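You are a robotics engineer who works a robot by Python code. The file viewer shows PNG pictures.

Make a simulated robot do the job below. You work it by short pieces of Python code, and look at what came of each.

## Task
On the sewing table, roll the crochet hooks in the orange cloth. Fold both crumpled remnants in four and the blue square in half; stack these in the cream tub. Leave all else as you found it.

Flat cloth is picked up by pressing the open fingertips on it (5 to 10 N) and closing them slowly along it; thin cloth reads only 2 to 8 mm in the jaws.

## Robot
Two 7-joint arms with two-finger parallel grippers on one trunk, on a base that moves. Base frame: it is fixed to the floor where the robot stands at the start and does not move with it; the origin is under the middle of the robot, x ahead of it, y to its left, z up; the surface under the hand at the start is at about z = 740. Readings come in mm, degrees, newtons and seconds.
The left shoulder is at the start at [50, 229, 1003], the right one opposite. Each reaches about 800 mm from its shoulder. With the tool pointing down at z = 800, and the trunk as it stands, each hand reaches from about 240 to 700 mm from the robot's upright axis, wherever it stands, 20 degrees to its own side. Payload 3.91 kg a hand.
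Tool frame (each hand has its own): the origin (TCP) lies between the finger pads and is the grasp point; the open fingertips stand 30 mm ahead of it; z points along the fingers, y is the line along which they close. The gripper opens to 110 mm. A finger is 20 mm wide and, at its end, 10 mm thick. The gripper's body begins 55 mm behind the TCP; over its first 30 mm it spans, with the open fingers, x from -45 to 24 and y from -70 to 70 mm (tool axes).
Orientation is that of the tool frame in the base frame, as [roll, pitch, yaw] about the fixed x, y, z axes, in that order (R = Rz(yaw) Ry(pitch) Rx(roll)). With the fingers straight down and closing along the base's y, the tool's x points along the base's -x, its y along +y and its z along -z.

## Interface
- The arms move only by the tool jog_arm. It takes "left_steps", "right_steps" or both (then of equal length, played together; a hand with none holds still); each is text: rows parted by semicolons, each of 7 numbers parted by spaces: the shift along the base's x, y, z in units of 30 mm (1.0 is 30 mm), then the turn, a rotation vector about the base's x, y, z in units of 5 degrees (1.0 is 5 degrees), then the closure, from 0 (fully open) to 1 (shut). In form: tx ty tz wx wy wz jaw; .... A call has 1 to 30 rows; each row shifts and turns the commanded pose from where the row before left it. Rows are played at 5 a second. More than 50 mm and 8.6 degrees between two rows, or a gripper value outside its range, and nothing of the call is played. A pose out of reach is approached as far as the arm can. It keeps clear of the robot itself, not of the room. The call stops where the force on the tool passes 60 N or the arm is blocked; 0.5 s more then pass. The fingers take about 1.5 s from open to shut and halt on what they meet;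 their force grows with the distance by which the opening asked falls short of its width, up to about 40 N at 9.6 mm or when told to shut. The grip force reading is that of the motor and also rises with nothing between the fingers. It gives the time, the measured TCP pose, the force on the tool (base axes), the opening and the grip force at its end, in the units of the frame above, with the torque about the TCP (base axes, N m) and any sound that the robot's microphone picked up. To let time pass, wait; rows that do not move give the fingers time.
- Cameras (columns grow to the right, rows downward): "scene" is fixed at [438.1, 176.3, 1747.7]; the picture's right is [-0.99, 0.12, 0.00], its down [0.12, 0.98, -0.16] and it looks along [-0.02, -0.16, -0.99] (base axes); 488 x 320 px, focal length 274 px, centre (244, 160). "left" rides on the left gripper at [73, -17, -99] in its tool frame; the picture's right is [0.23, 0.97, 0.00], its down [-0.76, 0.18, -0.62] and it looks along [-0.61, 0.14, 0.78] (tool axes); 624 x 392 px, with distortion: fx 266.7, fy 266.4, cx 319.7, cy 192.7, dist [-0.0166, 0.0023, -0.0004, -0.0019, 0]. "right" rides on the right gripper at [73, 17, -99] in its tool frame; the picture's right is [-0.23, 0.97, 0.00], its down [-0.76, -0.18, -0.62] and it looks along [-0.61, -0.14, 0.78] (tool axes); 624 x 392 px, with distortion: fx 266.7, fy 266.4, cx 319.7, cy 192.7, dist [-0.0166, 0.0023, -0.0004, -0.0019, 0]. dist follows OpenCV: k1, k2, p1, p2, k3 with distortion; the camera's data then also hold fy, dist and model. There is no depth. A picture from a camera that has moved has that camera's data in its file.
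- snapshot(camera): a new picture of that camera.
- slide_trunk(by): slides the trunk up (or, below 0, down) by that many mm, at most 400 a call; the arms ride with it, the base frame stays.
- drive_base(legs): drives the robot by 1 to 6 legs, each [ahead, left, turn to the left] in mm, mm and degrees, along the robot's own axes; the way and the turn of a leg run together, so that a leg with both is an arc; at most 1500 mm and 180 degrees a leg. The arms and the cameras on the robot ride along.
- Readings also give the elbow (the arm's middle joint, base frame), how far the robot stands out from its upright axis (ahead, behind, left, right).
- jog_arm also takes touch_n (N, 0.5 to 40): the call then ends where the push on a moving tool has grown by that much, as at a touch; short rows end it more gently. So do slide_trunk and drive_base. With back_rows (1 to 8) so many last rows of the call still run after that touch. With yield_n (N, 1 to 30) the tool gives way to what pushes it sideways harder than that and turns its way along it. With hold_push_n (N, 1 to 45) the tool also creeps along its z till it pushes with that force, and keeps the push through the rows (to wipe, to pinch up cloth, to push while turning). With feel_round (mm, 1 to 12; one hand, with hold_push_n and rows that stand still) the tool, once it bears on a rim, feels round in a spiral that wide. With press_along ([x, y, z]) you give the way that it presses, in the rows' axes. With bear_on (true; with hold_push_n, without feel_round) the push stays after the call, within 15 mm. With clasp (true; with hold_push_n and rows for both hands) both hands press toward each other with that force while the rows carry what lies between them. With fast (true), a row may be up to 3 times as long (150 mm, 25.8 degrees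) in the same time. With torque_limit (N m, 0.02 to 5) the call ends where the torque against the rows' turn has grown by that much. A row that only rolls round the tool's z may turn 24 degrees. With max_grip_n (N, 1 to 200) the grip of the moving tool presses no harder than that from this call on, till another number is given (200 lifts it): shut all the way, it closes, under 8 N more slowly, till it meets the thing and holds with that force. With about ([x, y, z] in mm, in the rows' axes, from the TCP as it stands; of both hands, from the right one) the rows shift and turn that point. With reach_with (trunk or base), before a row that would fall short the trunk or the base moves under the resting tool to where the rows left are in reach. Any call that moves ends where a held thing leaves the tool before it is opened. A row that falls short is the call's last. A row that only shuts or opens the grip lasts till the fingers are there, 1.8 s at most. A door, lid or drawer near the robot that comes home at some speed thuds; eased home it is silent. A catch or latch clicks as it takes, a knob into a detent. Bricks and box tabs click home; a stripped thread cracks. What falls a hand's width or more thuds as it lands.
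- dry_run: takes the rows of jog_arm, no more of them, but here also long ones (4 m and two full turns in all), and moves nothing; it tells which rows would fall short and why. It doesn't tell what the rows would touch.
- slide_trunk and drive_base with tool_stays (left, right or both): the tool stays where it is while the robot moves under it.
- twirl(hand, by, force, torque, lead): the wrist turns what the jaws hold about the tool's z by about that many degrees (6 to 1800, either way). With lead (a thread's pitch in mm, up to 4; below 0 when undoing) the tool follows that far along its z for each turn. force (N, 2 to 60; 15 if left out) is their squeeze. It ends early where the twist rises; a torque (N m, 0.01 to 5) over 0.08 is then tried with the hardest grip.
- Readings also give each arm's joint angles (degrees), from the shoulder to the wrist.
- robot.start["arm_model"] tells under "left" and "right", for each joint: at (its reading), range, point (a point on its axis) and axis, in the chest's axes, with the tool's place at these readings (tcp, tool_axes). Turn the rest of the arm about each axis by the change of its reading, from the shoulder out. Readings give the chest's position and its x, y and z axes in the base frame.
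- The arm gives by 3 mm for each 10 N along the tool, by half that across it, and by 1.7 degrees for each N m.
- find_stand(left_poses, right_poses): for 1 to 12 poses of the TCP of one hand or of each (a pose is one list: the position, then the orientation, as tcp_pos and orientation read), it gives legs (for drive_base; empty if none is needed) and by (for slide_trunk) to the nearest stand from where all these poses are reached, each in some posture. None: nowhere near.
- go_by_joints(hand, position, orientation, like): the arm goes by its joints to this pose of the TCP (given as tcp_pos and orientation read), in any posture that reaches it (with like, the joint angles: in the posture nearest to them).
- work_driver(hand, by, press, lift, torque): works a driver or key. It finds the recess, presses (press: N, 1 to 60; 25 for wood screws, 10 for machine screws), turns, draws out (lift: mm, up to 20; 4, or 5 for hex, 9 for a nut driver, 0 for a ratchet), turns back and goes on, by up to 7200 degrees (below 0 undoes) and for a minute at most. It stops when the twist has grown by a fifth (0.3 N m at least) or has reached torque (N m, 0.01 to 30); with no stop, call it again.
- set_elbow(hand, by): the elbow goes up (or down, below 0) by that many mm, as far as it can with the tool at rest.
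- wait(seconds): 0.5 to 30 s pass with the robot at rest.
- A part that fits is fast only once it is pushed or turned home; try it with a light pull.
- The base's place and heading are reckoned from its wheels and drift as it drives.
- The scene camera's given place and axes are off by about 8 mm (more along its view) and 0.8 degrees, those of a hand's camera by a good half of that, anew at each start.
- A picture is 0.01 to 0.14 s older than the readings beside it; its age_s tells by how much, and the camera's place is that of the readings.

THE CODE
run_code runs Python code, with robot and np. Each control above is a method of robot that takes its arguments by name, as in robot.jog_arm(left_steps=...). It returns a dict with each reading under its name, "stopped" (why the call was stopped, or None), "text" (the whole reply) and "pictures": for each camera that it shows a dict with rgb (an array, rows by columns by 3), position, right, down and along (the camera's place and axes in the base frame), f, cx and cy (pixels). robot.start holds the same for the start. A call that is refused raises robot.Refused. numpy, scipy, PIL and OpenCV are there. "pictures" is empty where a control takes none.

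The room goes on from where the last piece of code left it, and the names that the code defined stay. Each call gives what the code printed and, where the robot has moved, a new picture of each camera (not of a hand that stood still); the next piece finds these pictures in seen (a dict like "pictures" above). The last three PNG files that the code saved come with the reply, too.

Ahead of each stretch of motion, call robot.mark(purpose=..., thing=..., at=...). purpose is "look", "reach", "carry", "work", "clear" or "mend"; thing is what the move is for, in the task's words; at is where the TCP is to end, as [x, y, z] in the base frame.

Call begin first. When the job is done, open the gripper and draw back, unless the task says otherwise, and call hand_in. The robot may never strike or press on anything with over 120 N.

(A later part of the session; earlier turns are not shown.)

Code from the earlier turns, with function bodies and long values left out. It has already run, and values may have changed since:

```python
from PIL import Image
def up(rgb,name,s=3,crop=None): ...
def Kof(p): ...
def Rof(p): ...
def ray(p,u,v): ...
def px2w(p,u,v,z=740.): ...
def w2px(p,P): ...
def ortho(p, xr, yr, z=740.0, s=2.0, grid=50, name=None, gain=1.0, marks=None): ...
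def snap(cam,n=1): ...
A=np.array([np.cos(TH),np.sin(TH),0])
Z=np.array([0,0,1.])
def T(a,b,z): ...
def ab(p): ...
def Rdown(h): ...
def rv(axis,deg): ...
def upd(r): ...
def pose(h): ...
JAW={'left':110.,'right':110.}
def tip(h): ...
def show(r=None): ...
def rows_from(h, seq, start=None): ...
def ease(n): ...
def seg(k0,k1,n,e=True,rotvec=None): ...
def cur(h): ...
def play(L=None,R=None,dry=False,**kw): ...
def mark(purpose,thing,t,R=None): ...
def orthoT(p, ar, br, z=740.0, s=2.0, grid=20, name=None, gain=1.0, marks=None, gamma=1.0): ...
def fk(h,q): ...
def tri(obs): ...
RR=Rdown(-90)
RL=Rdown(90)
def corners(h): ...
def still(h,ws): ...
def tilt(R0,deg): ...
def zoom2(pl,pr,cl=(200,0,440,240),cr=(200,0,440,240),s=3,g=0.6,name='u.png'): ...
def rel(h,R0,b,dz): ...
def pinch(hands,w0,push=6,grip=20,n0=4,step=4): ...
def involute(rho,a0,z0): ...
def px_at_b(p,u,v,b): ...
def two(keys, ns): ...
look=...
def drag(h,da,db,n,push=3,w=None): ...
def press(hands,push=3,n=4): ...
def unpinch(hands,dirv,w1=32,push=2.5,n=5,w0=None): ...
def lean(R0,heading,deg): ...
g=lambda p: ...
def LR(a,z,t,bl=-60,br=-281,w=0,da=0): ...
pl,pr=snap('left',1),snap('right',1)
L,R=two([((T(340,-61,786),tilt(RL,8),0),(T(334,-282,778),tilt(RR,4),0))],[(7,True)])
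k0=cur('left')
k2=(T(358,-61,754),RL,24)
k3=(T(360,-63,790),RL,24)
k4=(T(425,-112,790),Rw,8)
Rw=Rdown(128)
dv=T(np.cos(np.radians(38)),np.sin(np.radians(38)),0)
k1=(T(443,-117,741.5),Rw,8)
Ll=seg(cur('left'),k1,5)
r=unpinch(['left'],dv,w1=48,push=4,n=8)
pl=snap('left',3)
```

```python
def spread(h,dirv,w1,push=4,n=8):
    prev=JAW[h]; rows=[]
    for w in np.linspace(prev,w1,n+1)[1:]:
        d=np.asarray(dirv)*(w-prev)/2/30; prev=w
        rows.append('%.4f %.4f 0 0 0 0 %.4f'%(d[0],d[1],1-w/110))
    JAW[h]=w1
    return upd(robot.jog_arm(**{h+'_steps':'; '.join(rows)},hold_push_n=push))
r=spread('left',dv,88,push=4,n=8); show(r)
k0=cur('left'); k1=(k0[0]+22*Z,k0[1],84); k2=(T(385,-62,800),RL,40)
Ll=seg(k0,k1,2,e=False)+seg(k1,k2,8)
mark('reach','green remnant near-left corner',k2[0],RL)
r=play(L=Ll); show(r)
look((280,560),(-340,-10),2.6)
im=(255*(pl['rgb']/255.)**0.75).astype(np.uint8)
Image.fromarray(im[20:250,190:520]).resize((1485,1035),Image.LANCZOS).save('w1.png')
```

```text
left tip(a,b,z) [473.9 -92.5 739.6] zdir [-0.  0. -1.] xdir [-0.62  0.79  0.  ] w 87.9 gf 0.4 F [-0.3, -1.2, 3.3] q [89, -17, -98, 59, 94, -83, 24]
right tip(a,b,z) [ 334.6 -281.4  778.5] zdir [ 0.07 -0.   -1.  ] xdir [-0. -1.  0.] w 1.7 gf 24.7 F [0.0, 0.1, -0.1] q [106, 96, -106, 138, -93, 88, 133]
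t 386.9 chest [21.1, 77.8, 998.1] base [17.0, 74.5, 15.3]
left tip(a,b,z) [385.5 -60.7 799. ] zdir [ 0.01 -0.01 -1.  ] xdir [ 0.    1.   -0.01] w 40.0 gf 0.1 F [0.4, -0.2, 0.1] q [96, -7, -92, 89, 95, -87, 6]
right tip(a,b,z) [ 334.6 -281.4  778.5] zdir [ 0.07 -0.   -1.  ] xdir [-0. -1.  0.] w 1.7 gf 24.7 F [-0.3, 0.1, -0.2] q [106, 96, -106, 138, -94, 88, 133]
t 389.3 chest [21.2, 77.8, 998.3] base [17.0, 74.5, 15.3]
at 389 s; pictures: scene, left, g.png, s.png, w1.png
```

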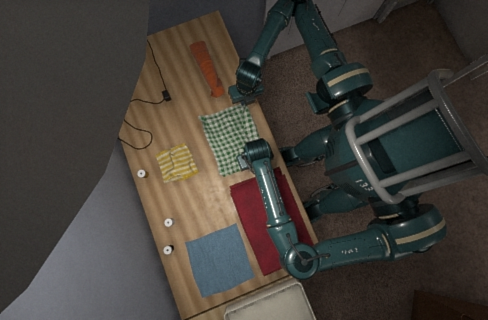

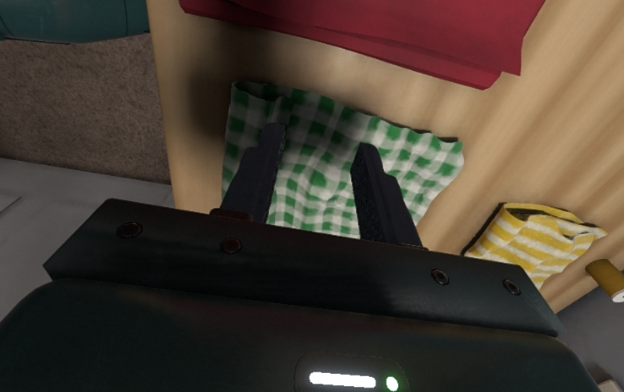

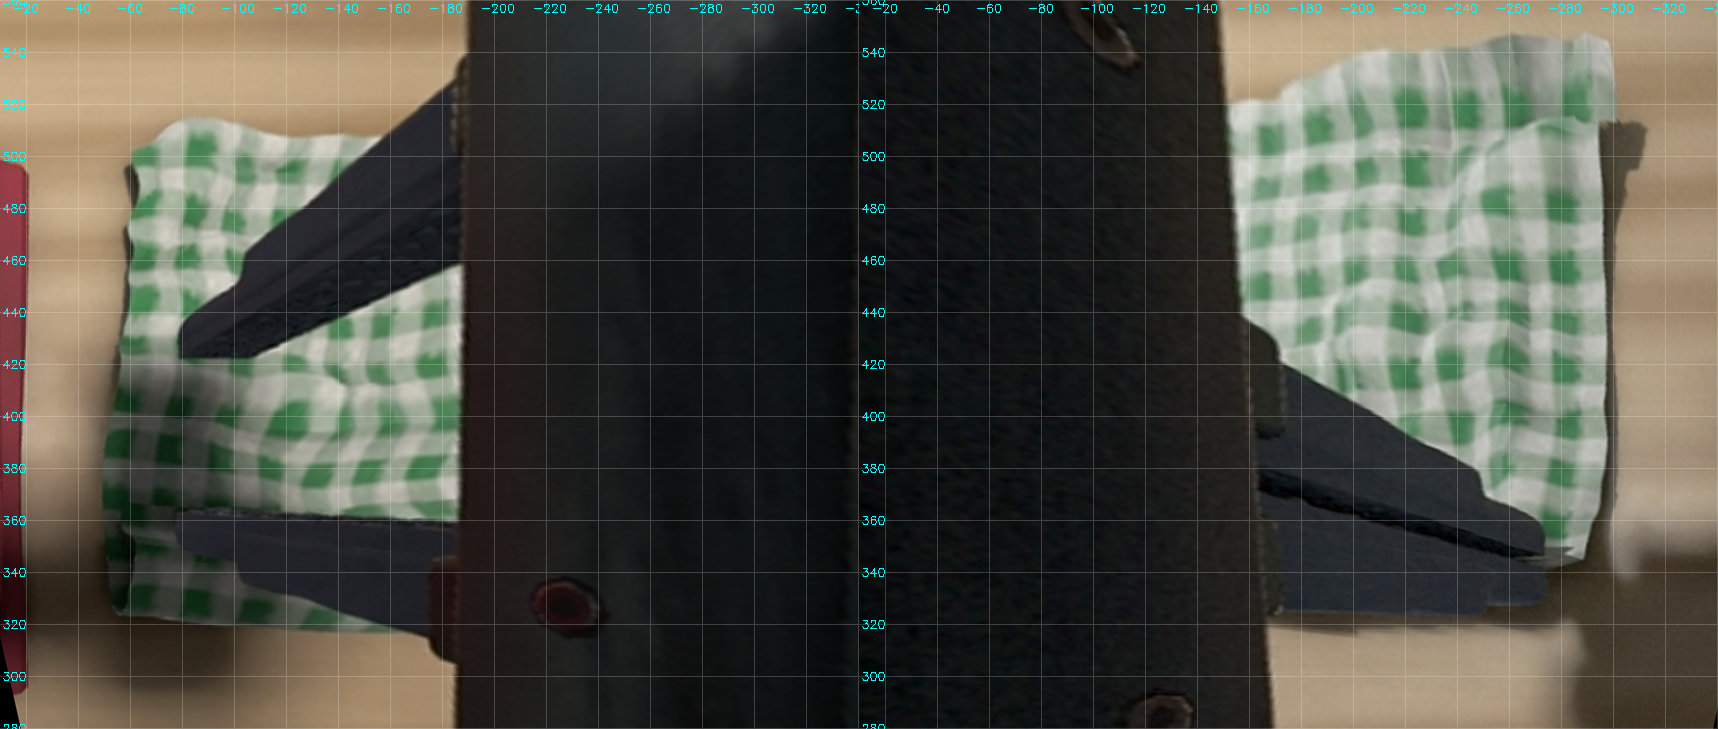

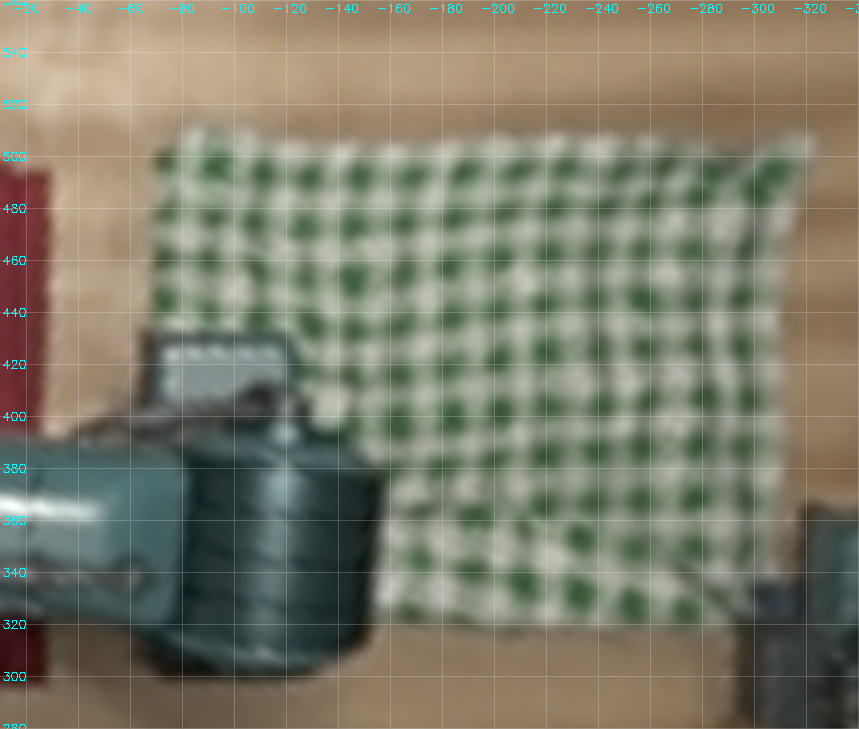

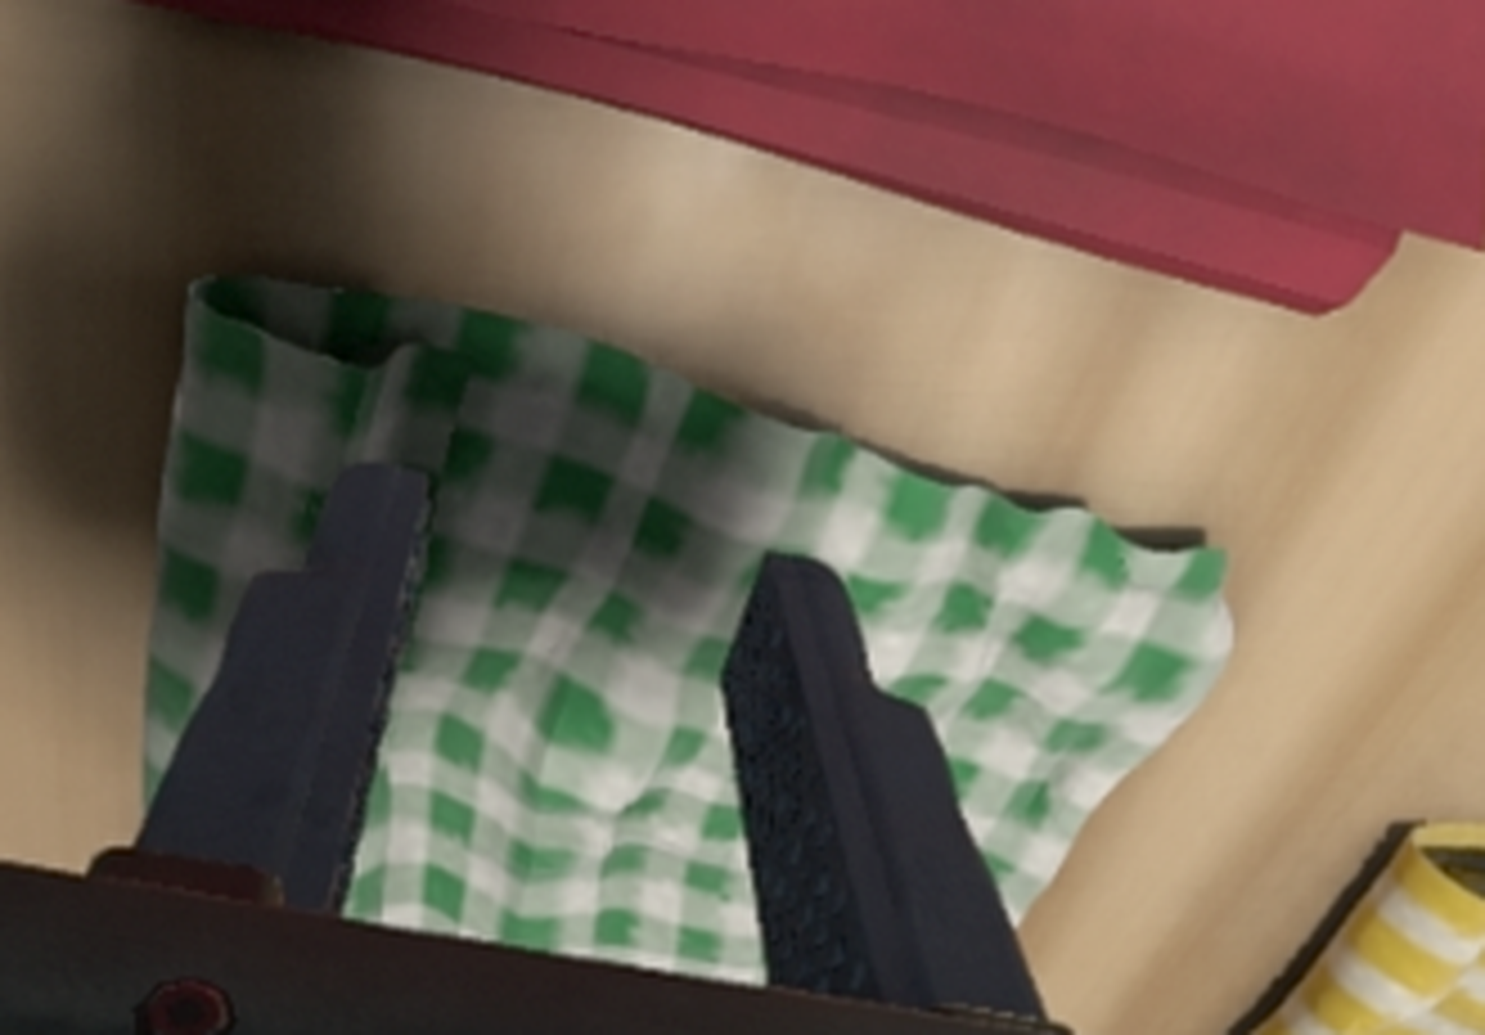

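```python
print([(h,ab(tip(h)).round(1),JAW[h]) for h in ('left','right')])
k1=(T(346,-62,772),RL,28)
Ll=seg(cur('left'),k1,4)
mark('reach','green remnant near-left corner',T(346,-62,740),RL)
r=play(L=Ll); show(r)
pl=snap('left',5)
a=orthoT(pl,(300,400),(-130,-30),z=741,s=7,gamma=0.6)
b=orthoT(pl,(300,400),(-130,-30),z=752,s=7,gamma=0.6)
Image.fromarray(np.hstack([a,b])).save('g.png')
```

```text
[('left', array([385.5, -60.7, 799. ]), np.float64(40.0)), ('right', array([ 334.6, -281.4,  778.5]), np.float64(0.0))]
left tip(a,b,z) [346.2 -62.5 772. ] zdir [-0.    0.01 -1.  ] xdir [0.   1.   0.01] w 27.0 gf 0.0 F [0.3, -0.4, 0.6] q [94, -9, -94, 94, 93, -86, 12]
right tip(a,b,z) [ 334.7 -281.4  778.5] zdir [ 0.07 -0.   -1.  ] xdir [-0. -1.  0.] w 1.7 gf 24.1 F [-0.2, 0.2, -0.2] q [106, 96, -106, 138, -94, 88, 133]
t 390.9 chest [21.2, 77.7, 998.3] base [17.0, 74.5, 15.3]
at 391 s; pictures: scene, left, g.png
```

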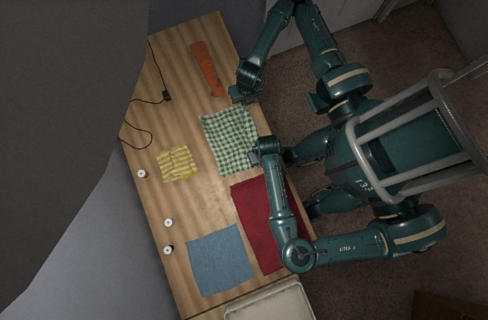

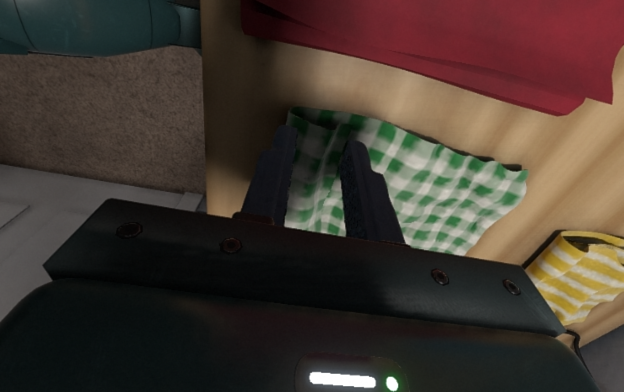

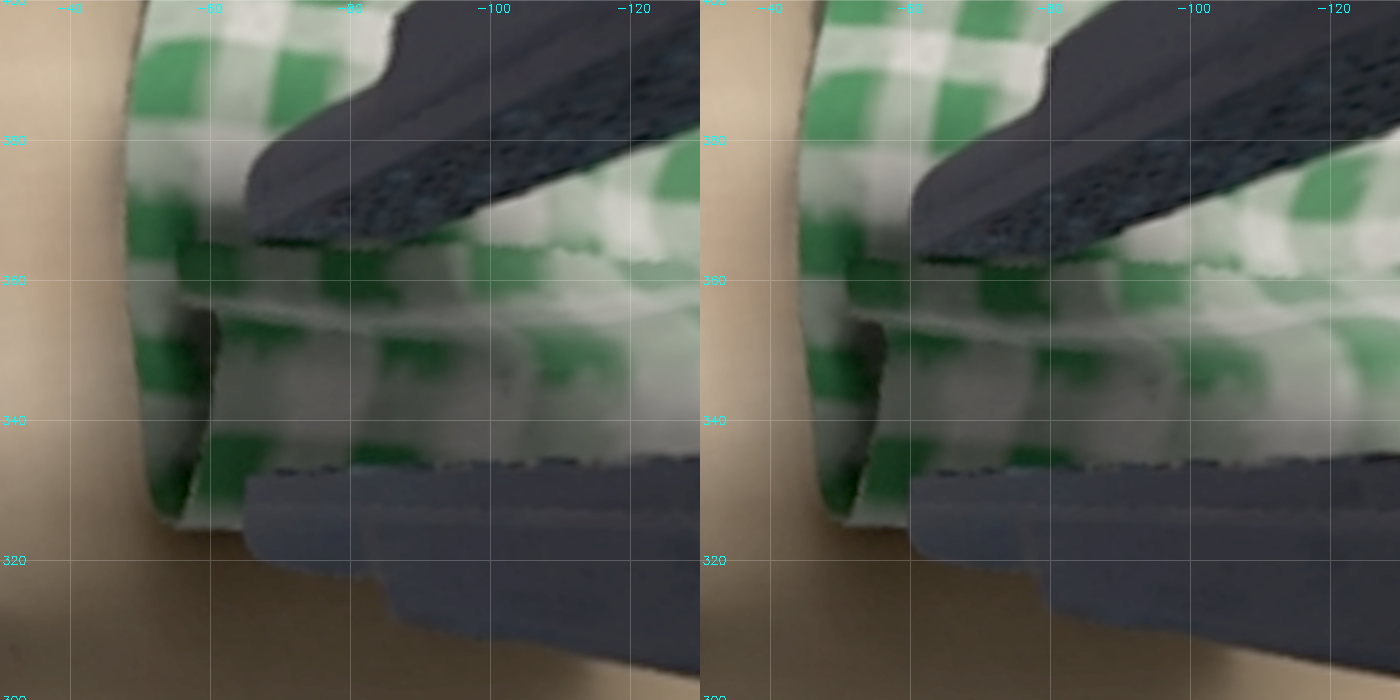

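```python
k1=(T(346,-62,742.5),RL,26)
r=play(L=seg(cur('left'),k1,4))
r=pinch(['left'],26,push=4.5,grip=25,n0=3)
pl=snap('left',4)
orthoT(pl,(300,420),(-130,-30),z=741,s=7,gamma=0.6,name='g.png')
```

```text
pressed {'left': 4.4} {'left': array([345.5, -62.1, 740.3])}
left tip(a,b,z) [346.  -62.4 740.3] zdir [ 0.   -0.01 -1.  ] xdir [-0.01  1.   -0.01] w 2.6 gf 25.6 F [0.2, -1.0, 4.4] q [90, -9, -97, 95, 90, -82, 13]
right tip(a,b,z) [ 334.5 -281.5  778.5] zdir [ 0.07 -0.   -1.  ] xdir [-0. -1.  0.] w 1.7 gf 24.5 F [-0.3, 0.2, -0.2] q [106, 96, -106, 138, -94, 88, 133]
t 405.3 chest [21.1, 77.7, 998.3] base [17.0, 74.5, 15.3]
at 405 s; pictures: scene, left, g.png
```

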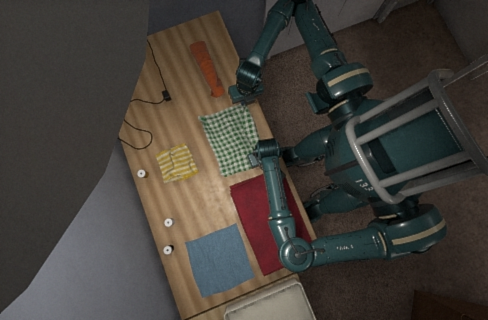

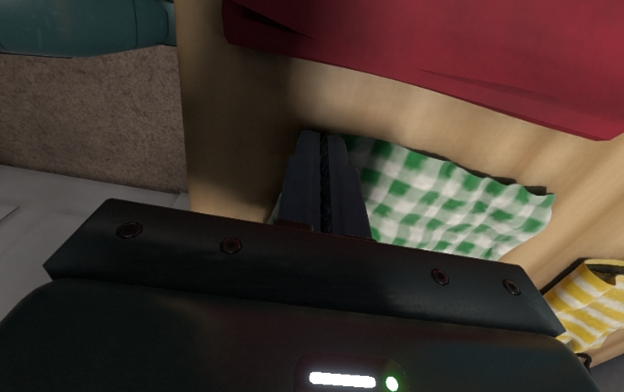

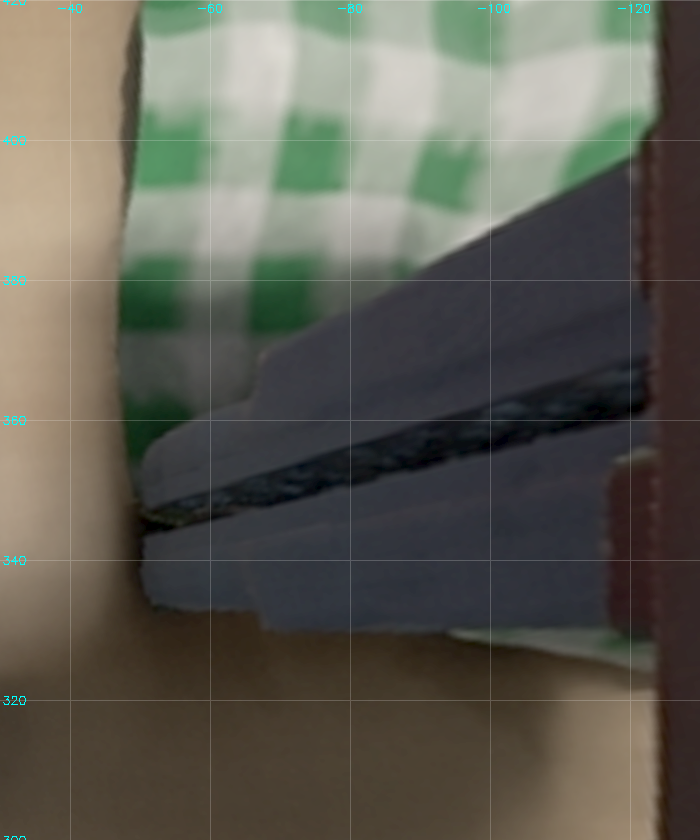

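```python
L,R=two([((T(358,-62,778),RL,0),(T(352,-282,792),tilt(RR,2),0)),((T(398,-63,806),RL,0),(T(402,-283,812),RR,0))],[(3,False),(4,False)])
mark('work','green remnant',L[-1][0],RL)
r=play(L=L,R=R); show(r)
look((300,560),(-340,-10),2.6)
a=Image.fromarray((255*(pl['rgb'][40:240,230:450]/255.)**0.65).astype(np.uint8)).resize((880,800),Image.LANCZOS)
b=Image.fromarray((255*(pr['rgb'][40:240,180:400]/255.)**0.6).astype(np.uint8)).resize((880,800),Image.LANCZOS)
Image.fromarray(np.hstack([a,b])).save('w1.png')
```

```text
left tip(a,b,z) [398.1 -62.6 804.5] zdir [-0.01  0.01 -1.  ] xdir [0.   1.   0.01] w 2.6 gf 25.8 F [0.1, -0.3, 0.0] q [95, -8, -90, 85, 95, -90, 2]
right tip(a,b,z) [ 402.1 -282.7  811.8] zdir [ 0.01  0.   -1.  ] xdir [-0. -1. -0.] w 1.7 gf 24.6 F [0.3, 0.2, -0.4] q [107, 81, -102, 121, -85, 93, 130]
t 407.1 chest [21.3, 77.8, 998.3] base [17.0, 74.6, 15.3]
at 407 s; pictures: scene, right, left, g.png, s.png, w1.png
```

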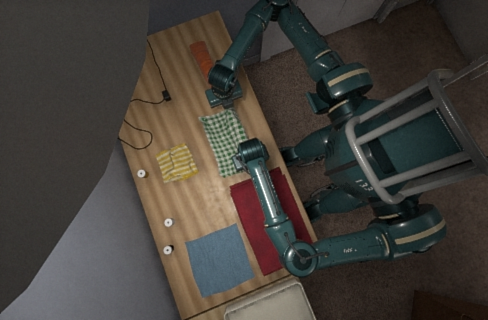

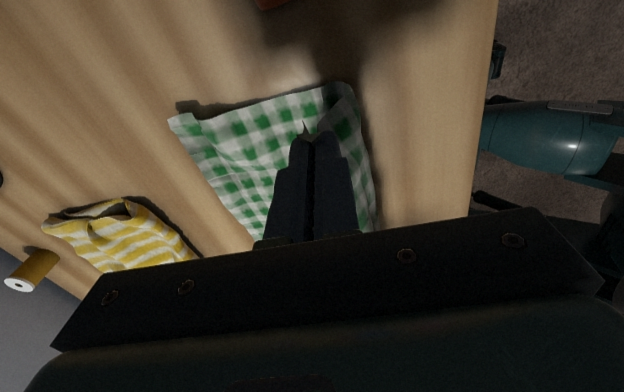

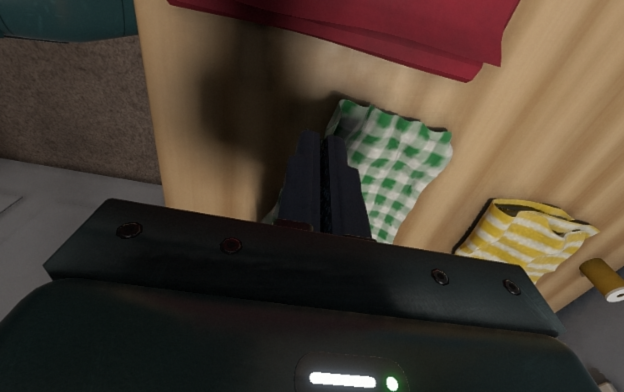

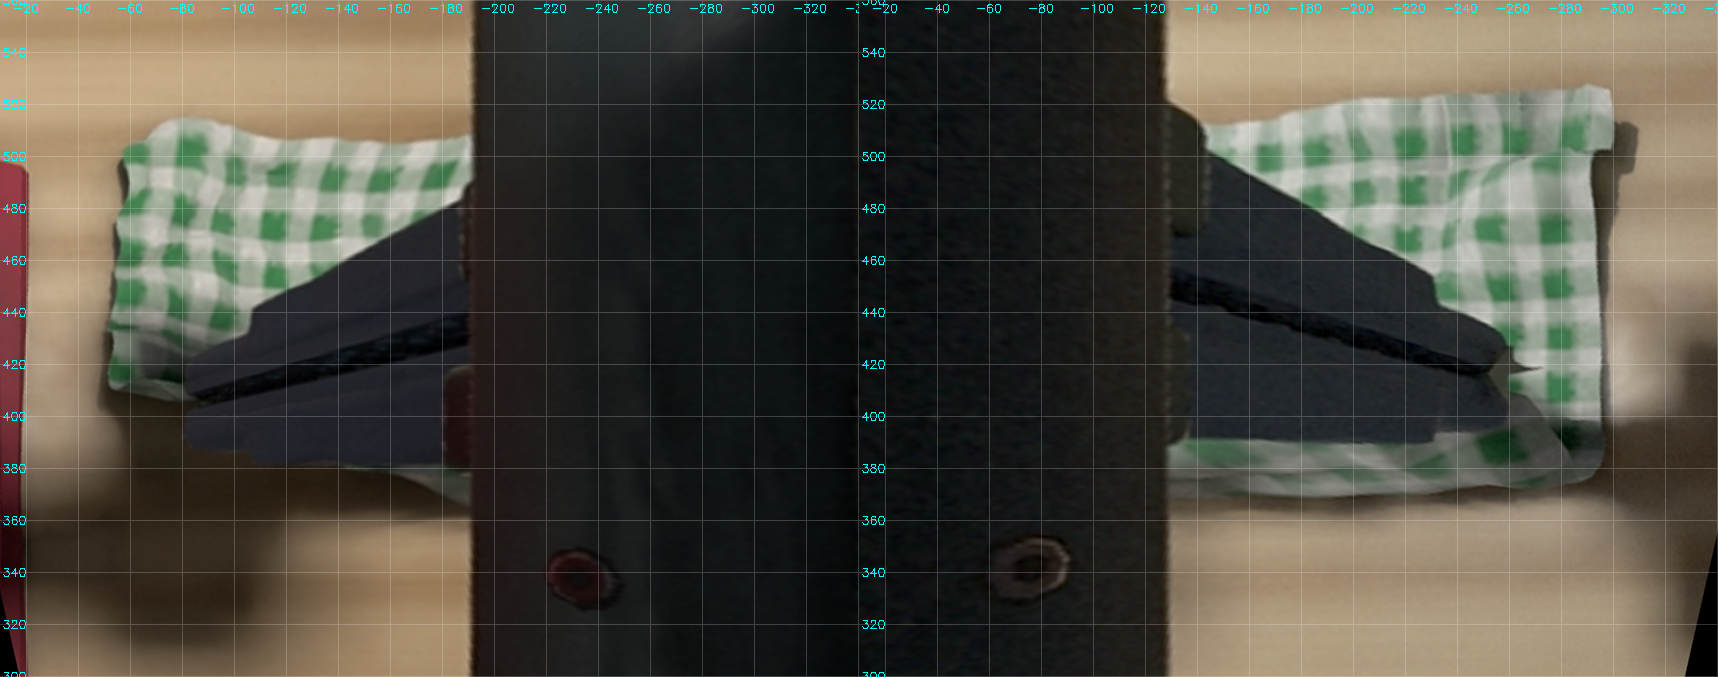

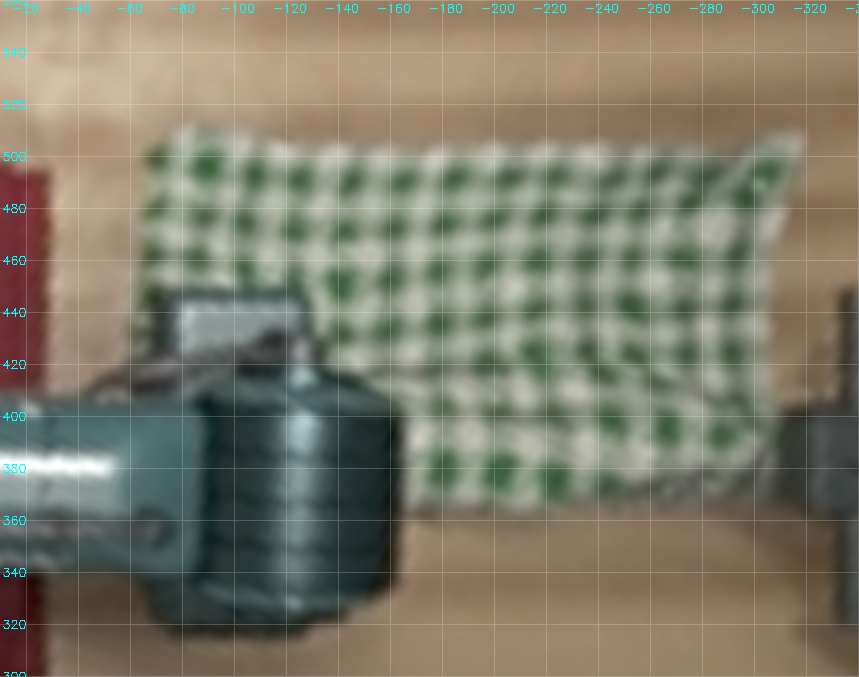

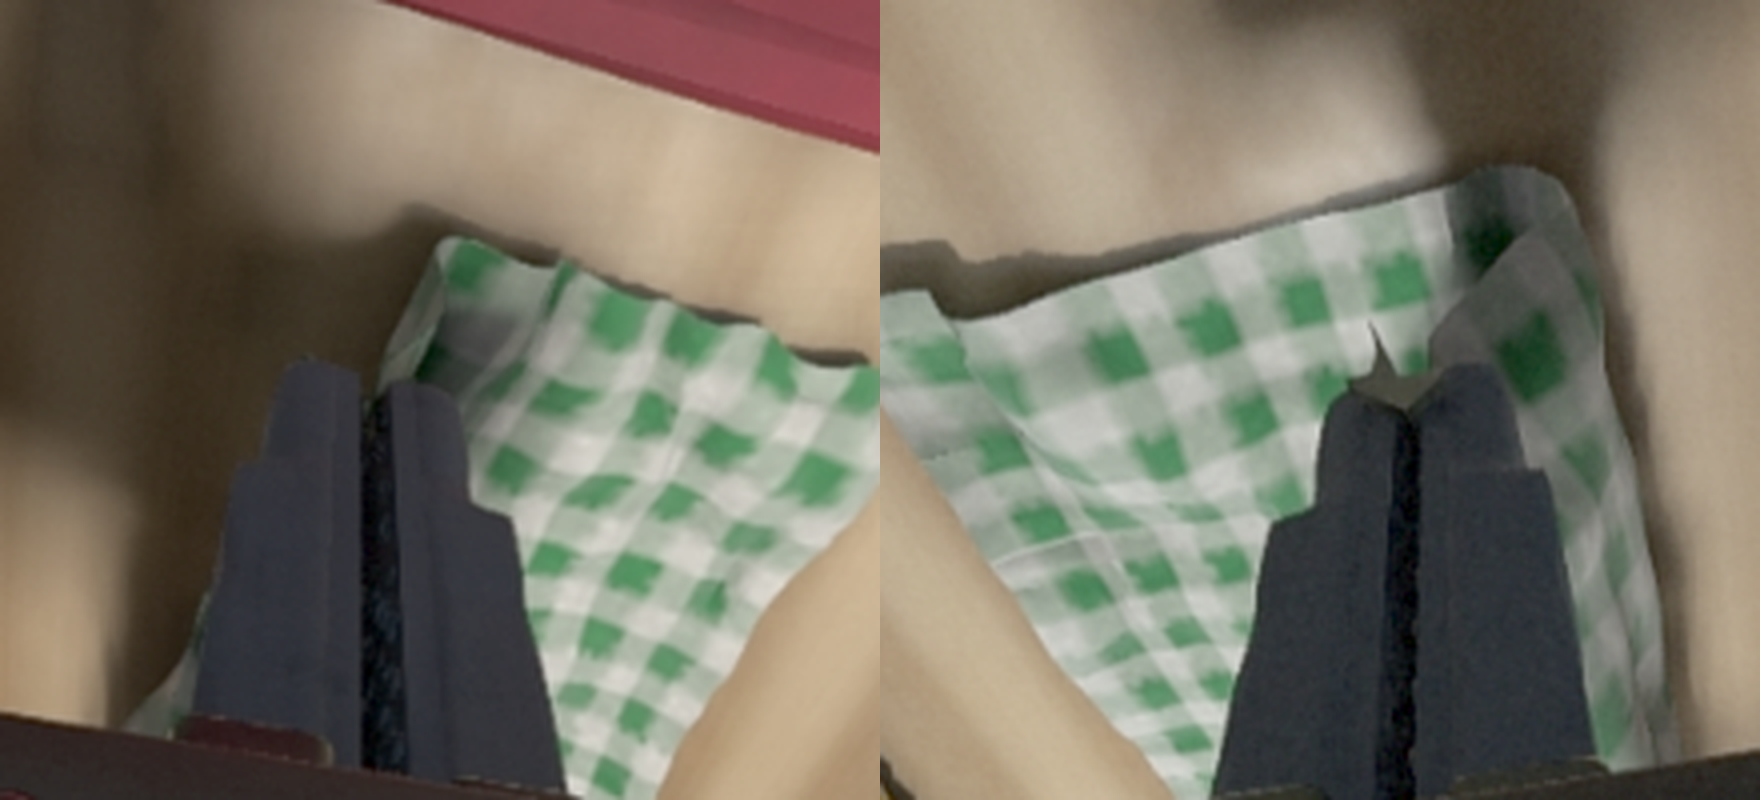

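```python
L,R=two([((T(412,-64,785),RL,0),(T(445,-281,790),RR,0)),((T(424,-64,750),RL,0),(T(470,-280,748),RR,0))],[(3,False),(5,False)])
mark('work','green remnant',L[-1][0],RL)
r=play(L=L,R=R); show(r)
look((340,560),(-340,-10),2.6)
a=Image.fromarray((255*(pl['rgb'][60:240,230:480]/255.)**0.6).astype(np.uint8)).resize((875,630),Image.LANCZOS)
b=Image.fromarray((255*(pr['rgb'][60:240,230:480]/255.)**0.55).astype(np.uint8)).resize((875,630),Image.LANCZOS)
Image.fromarray(np.hstack([a,b])).save('w1.png')
```

```text
left tip(a,b,z) [423.9 -64.  749.6] zdir [ 0. -0. -1.] xdir [-0.01  1.   -0.  ] w 2.6 gf 25.6 F [0.5, -0.2, 0.4] q [90, -8, -96, 80, 91, -84, -2]
right tip(a,b,z) [ 469.9 -280.6  748. ] zdir [-0.01 -0.   -1.  ] xdir [ 0.01 -1.    0.  ] w 1.7 gf 24.1 F [-0.5, 0.3, 0.4] q [99, 69, -107, 106, -89, 81, 126]
t 409.2 chest [21.3, 77.8, 1000.2] base [17.0, 74.6, 15.3]
at 409 s; pictures: scene, right, left, g.png, s.png, w1.png
```

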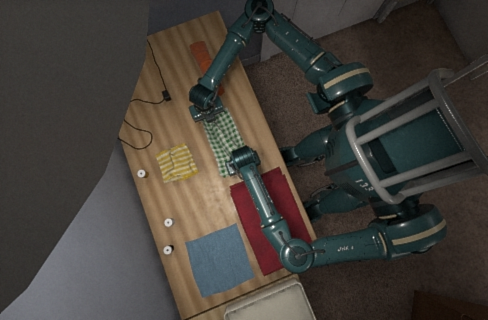

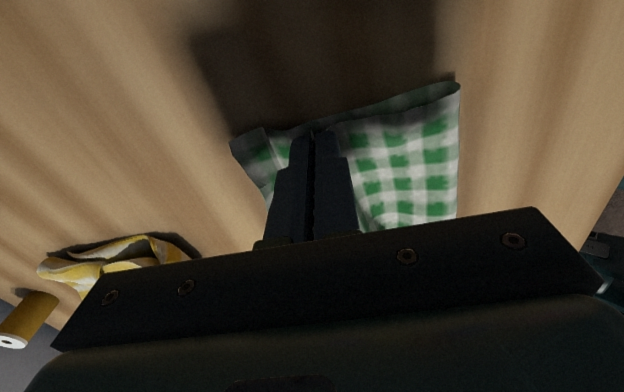

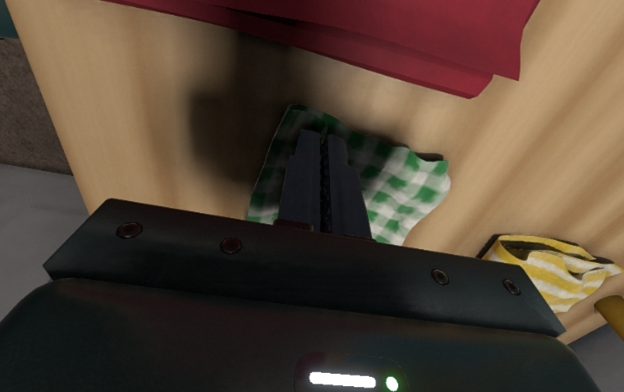

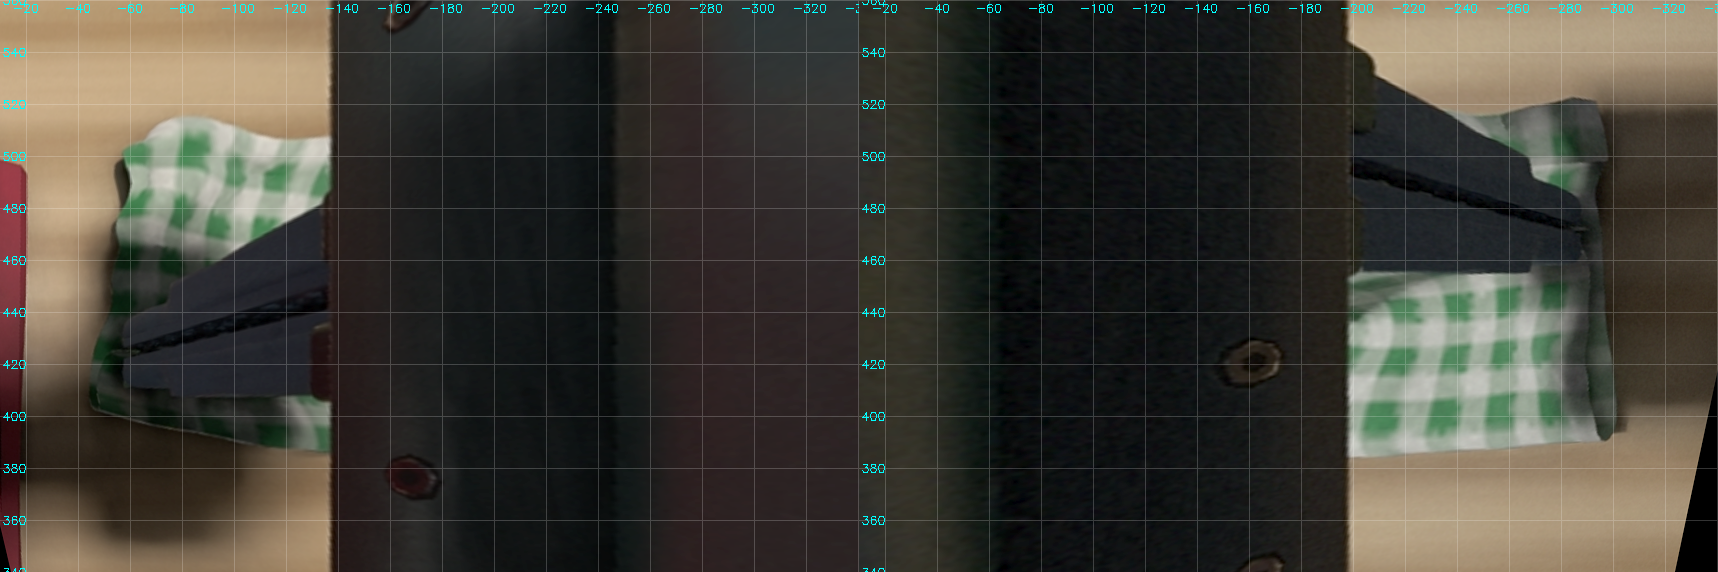

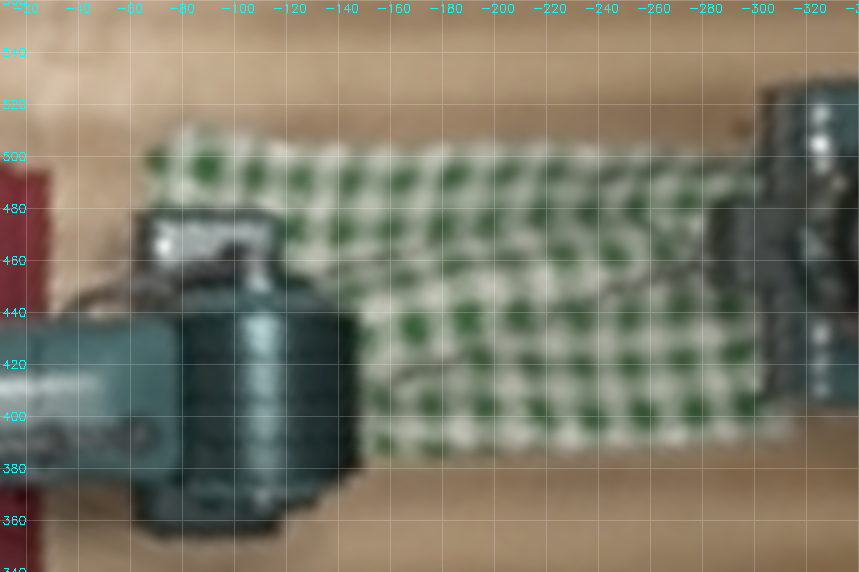

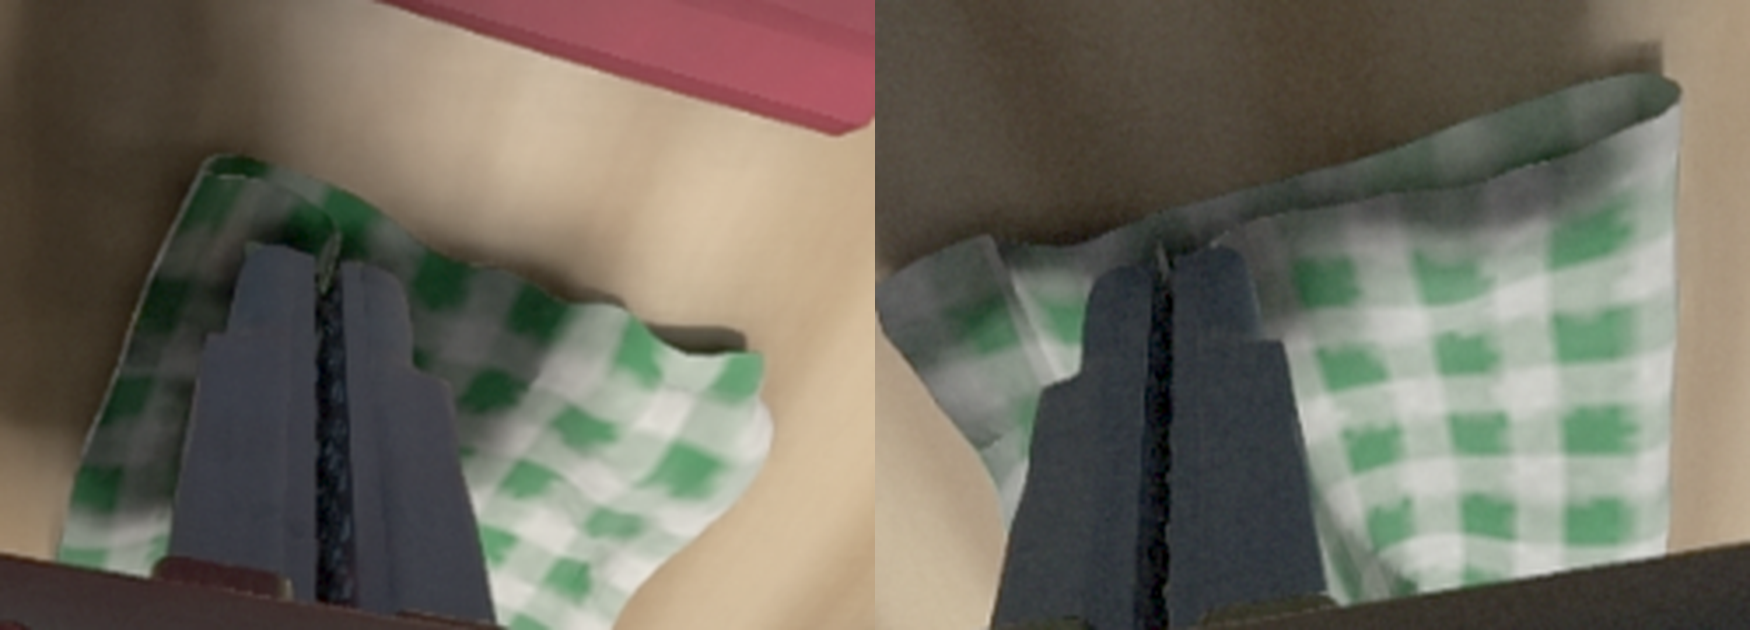

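```python
k0=cur('left'); k1=(T(427,-64,749),RL,30); k2=(T(436,-66,782),RL,44)
Ll=seg(k0,k1,4)+seg(k1,k2,4)
r0=cur('right'); r1=(T(471,-281,740),RR,0)
Rr=seg(r0,r1,8)
mark('work','green remnant',T(490,-281,738),RR)
r=play(L=Ll,R=Rr)
r=press(['right'],push=3,n=3)
r=unpinch(['right'],A,w1=46,push=3,n=8); show(r)
look((340,560),(-340,-10),2.6)
a=Image.fromarray((255*(pl['rgb'][60:240,230:480]/255.)**0.6).astype(np.uint8)).resize((875,630),Image.LANCZOS)
b=Image.fromarray((255*(pr['rgb'][60:240,230:480]/255.)**0.55).astype(np.uint8)).resize((875,630),Image.LANCZOS)
Image.fromarray(np.hstack([a,b])).save('w1.png')
```

```text
left tip(a,b,z) [435.4 -66.5 782.6] zdir [ 0.01  0.   -1.  ] xdir [0. 1. 0.] w 44.4 gf 0.0 F [0.4, -0.4, 0.1] q [92, -9, -92, 77, 93, -88, -4]
right tip(a,b,z) [ 492.5 -281.   737.6] zdir [-0.    0.01 -1.  ] xdir [-0.   -1.   -0.01] w 46.1 gf 0.3 F [-1.1, -0.3, 3.1] q [97, 66, -106, 100, -89, 80, 124]
t 414.1 chest [21.1, 77.9, 1000.2] base [17.0, 74.5, 15.3]
at 414 s; pictures: scene, right, left, g.png, s.png, w1.png
```

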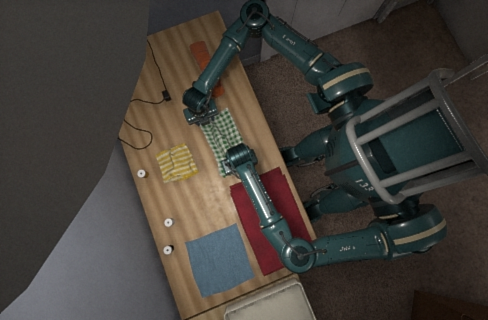

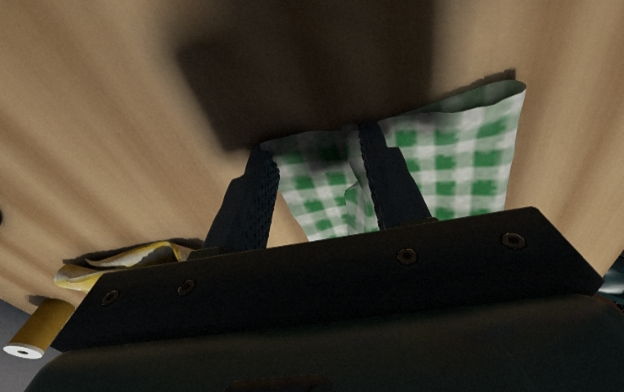

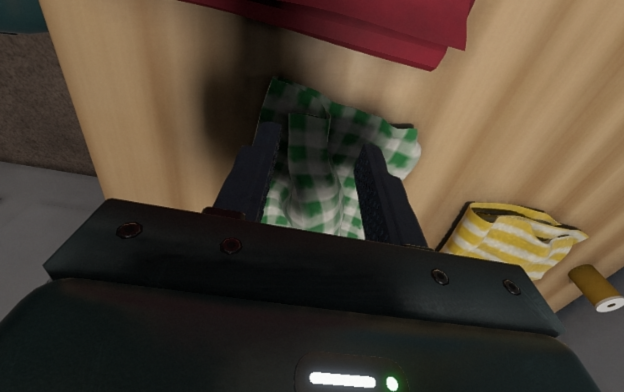

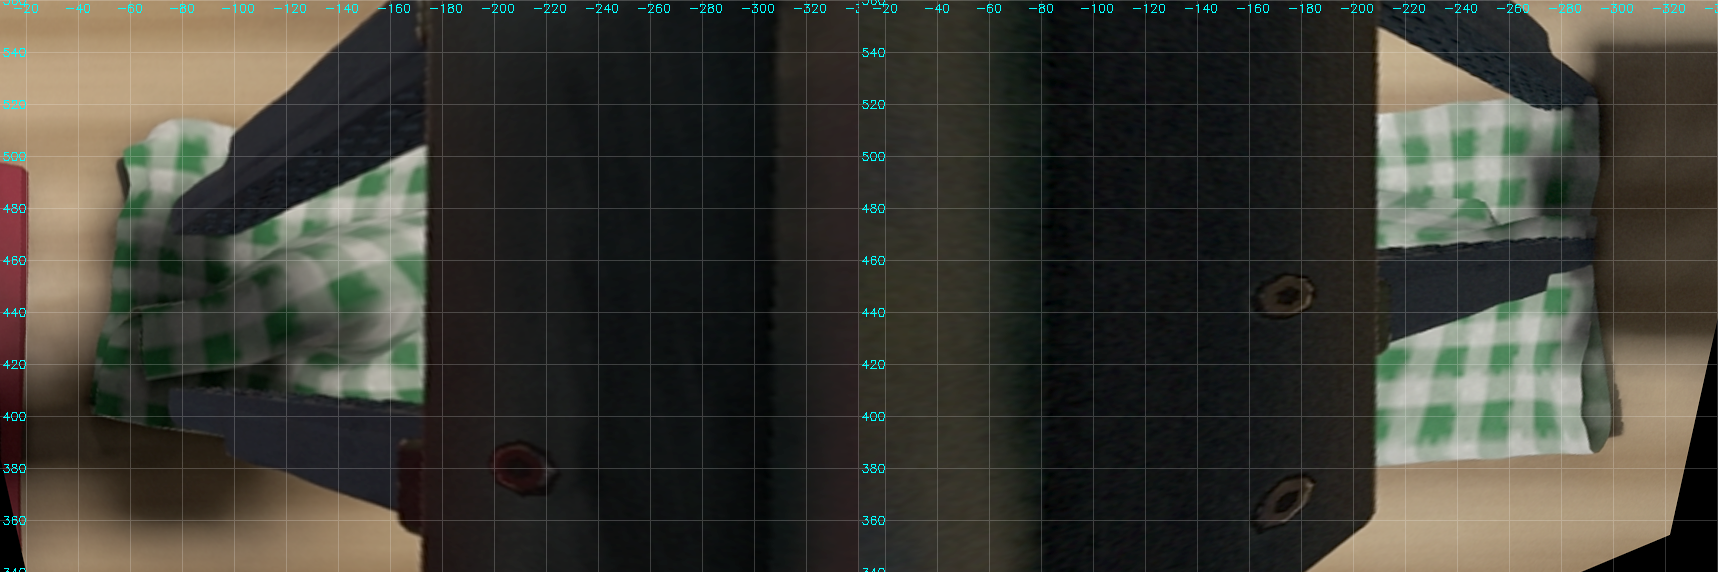

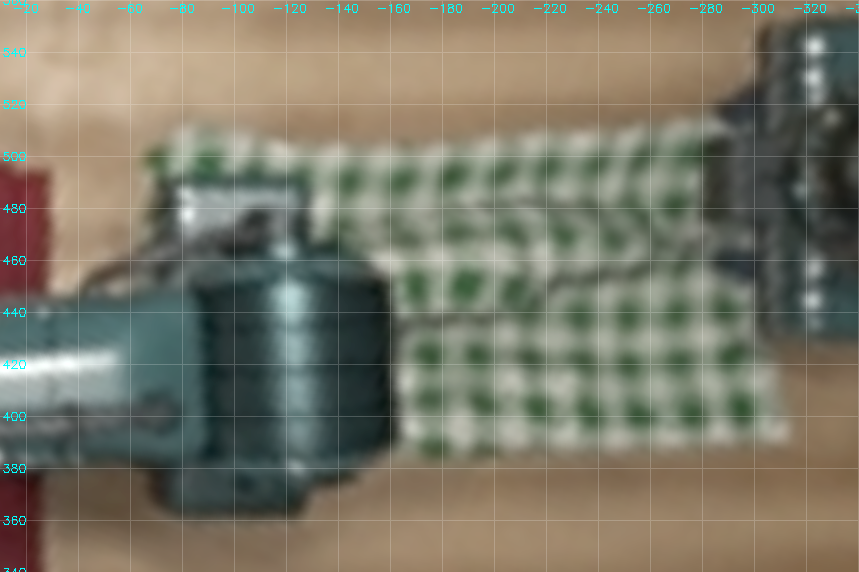

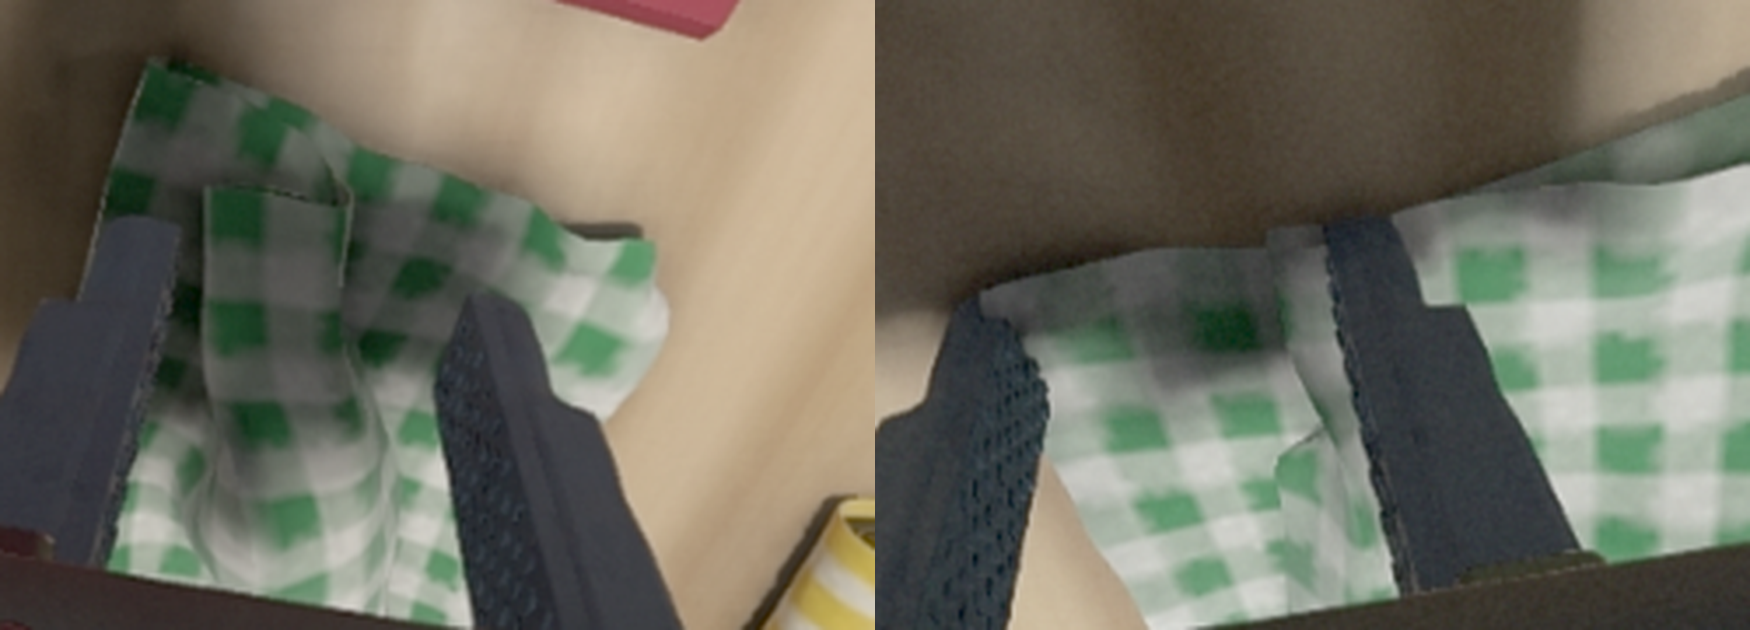

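```python
r0=cur('right')
L,R=two([((T(445,-66,784),RL,52),(T(493,-281,752),RR,48)),((T(478,-66,786),RL,80),(T(505,-279,778),RR,76))],[(2,False),(5,True)])
mark('look','green remnant hems',L[-1][0],RL)
r=play(L=L,R=R); show(r)
look((360,540),(-320,-30),3.0,n=5)
a=Image.fromarray((255*(pl['rgb'][50:240,190:400]/255.)**0.6).astype(np.uint8)).resize((882,798),Image.LANCZOS)
b=Image.fromarray((255*(pr['rgb'][50:240,250:460]/255.)**0.55).astype(np.uint8)).resize((882,798),Image.LANCZOS)
Image.fromarray(np.hstack([a,b])).save('w1.png')
```

```text
left tip(a,b,z) [477.7 -65.8 785.8] zdir [-0.01 -0.   -1.  ] xdir [ 0.  1. -0.] w 79.8 gf 0.1 F [0.2, -0.4, 0.4] q [92, -11, -92, 66, 93, -89, -13]
right tip(a,b,z) [ 505.7 -278.7  777.5] zdir [ 0.01 -0.01 -1.  ] xdir [-0.   -1.    0.01] w 76.3 gf 0.1 F [0.0, -0.1, -0.5] q [100, 64, -103, 98, -87, 85, 124]
t 415.9 chest [21.3, 77.9, 1000.2] base [17.0, 74.6, 15.3]
at 416 s; pictures: scene, right, left, g.png, s.png, w1.png
```

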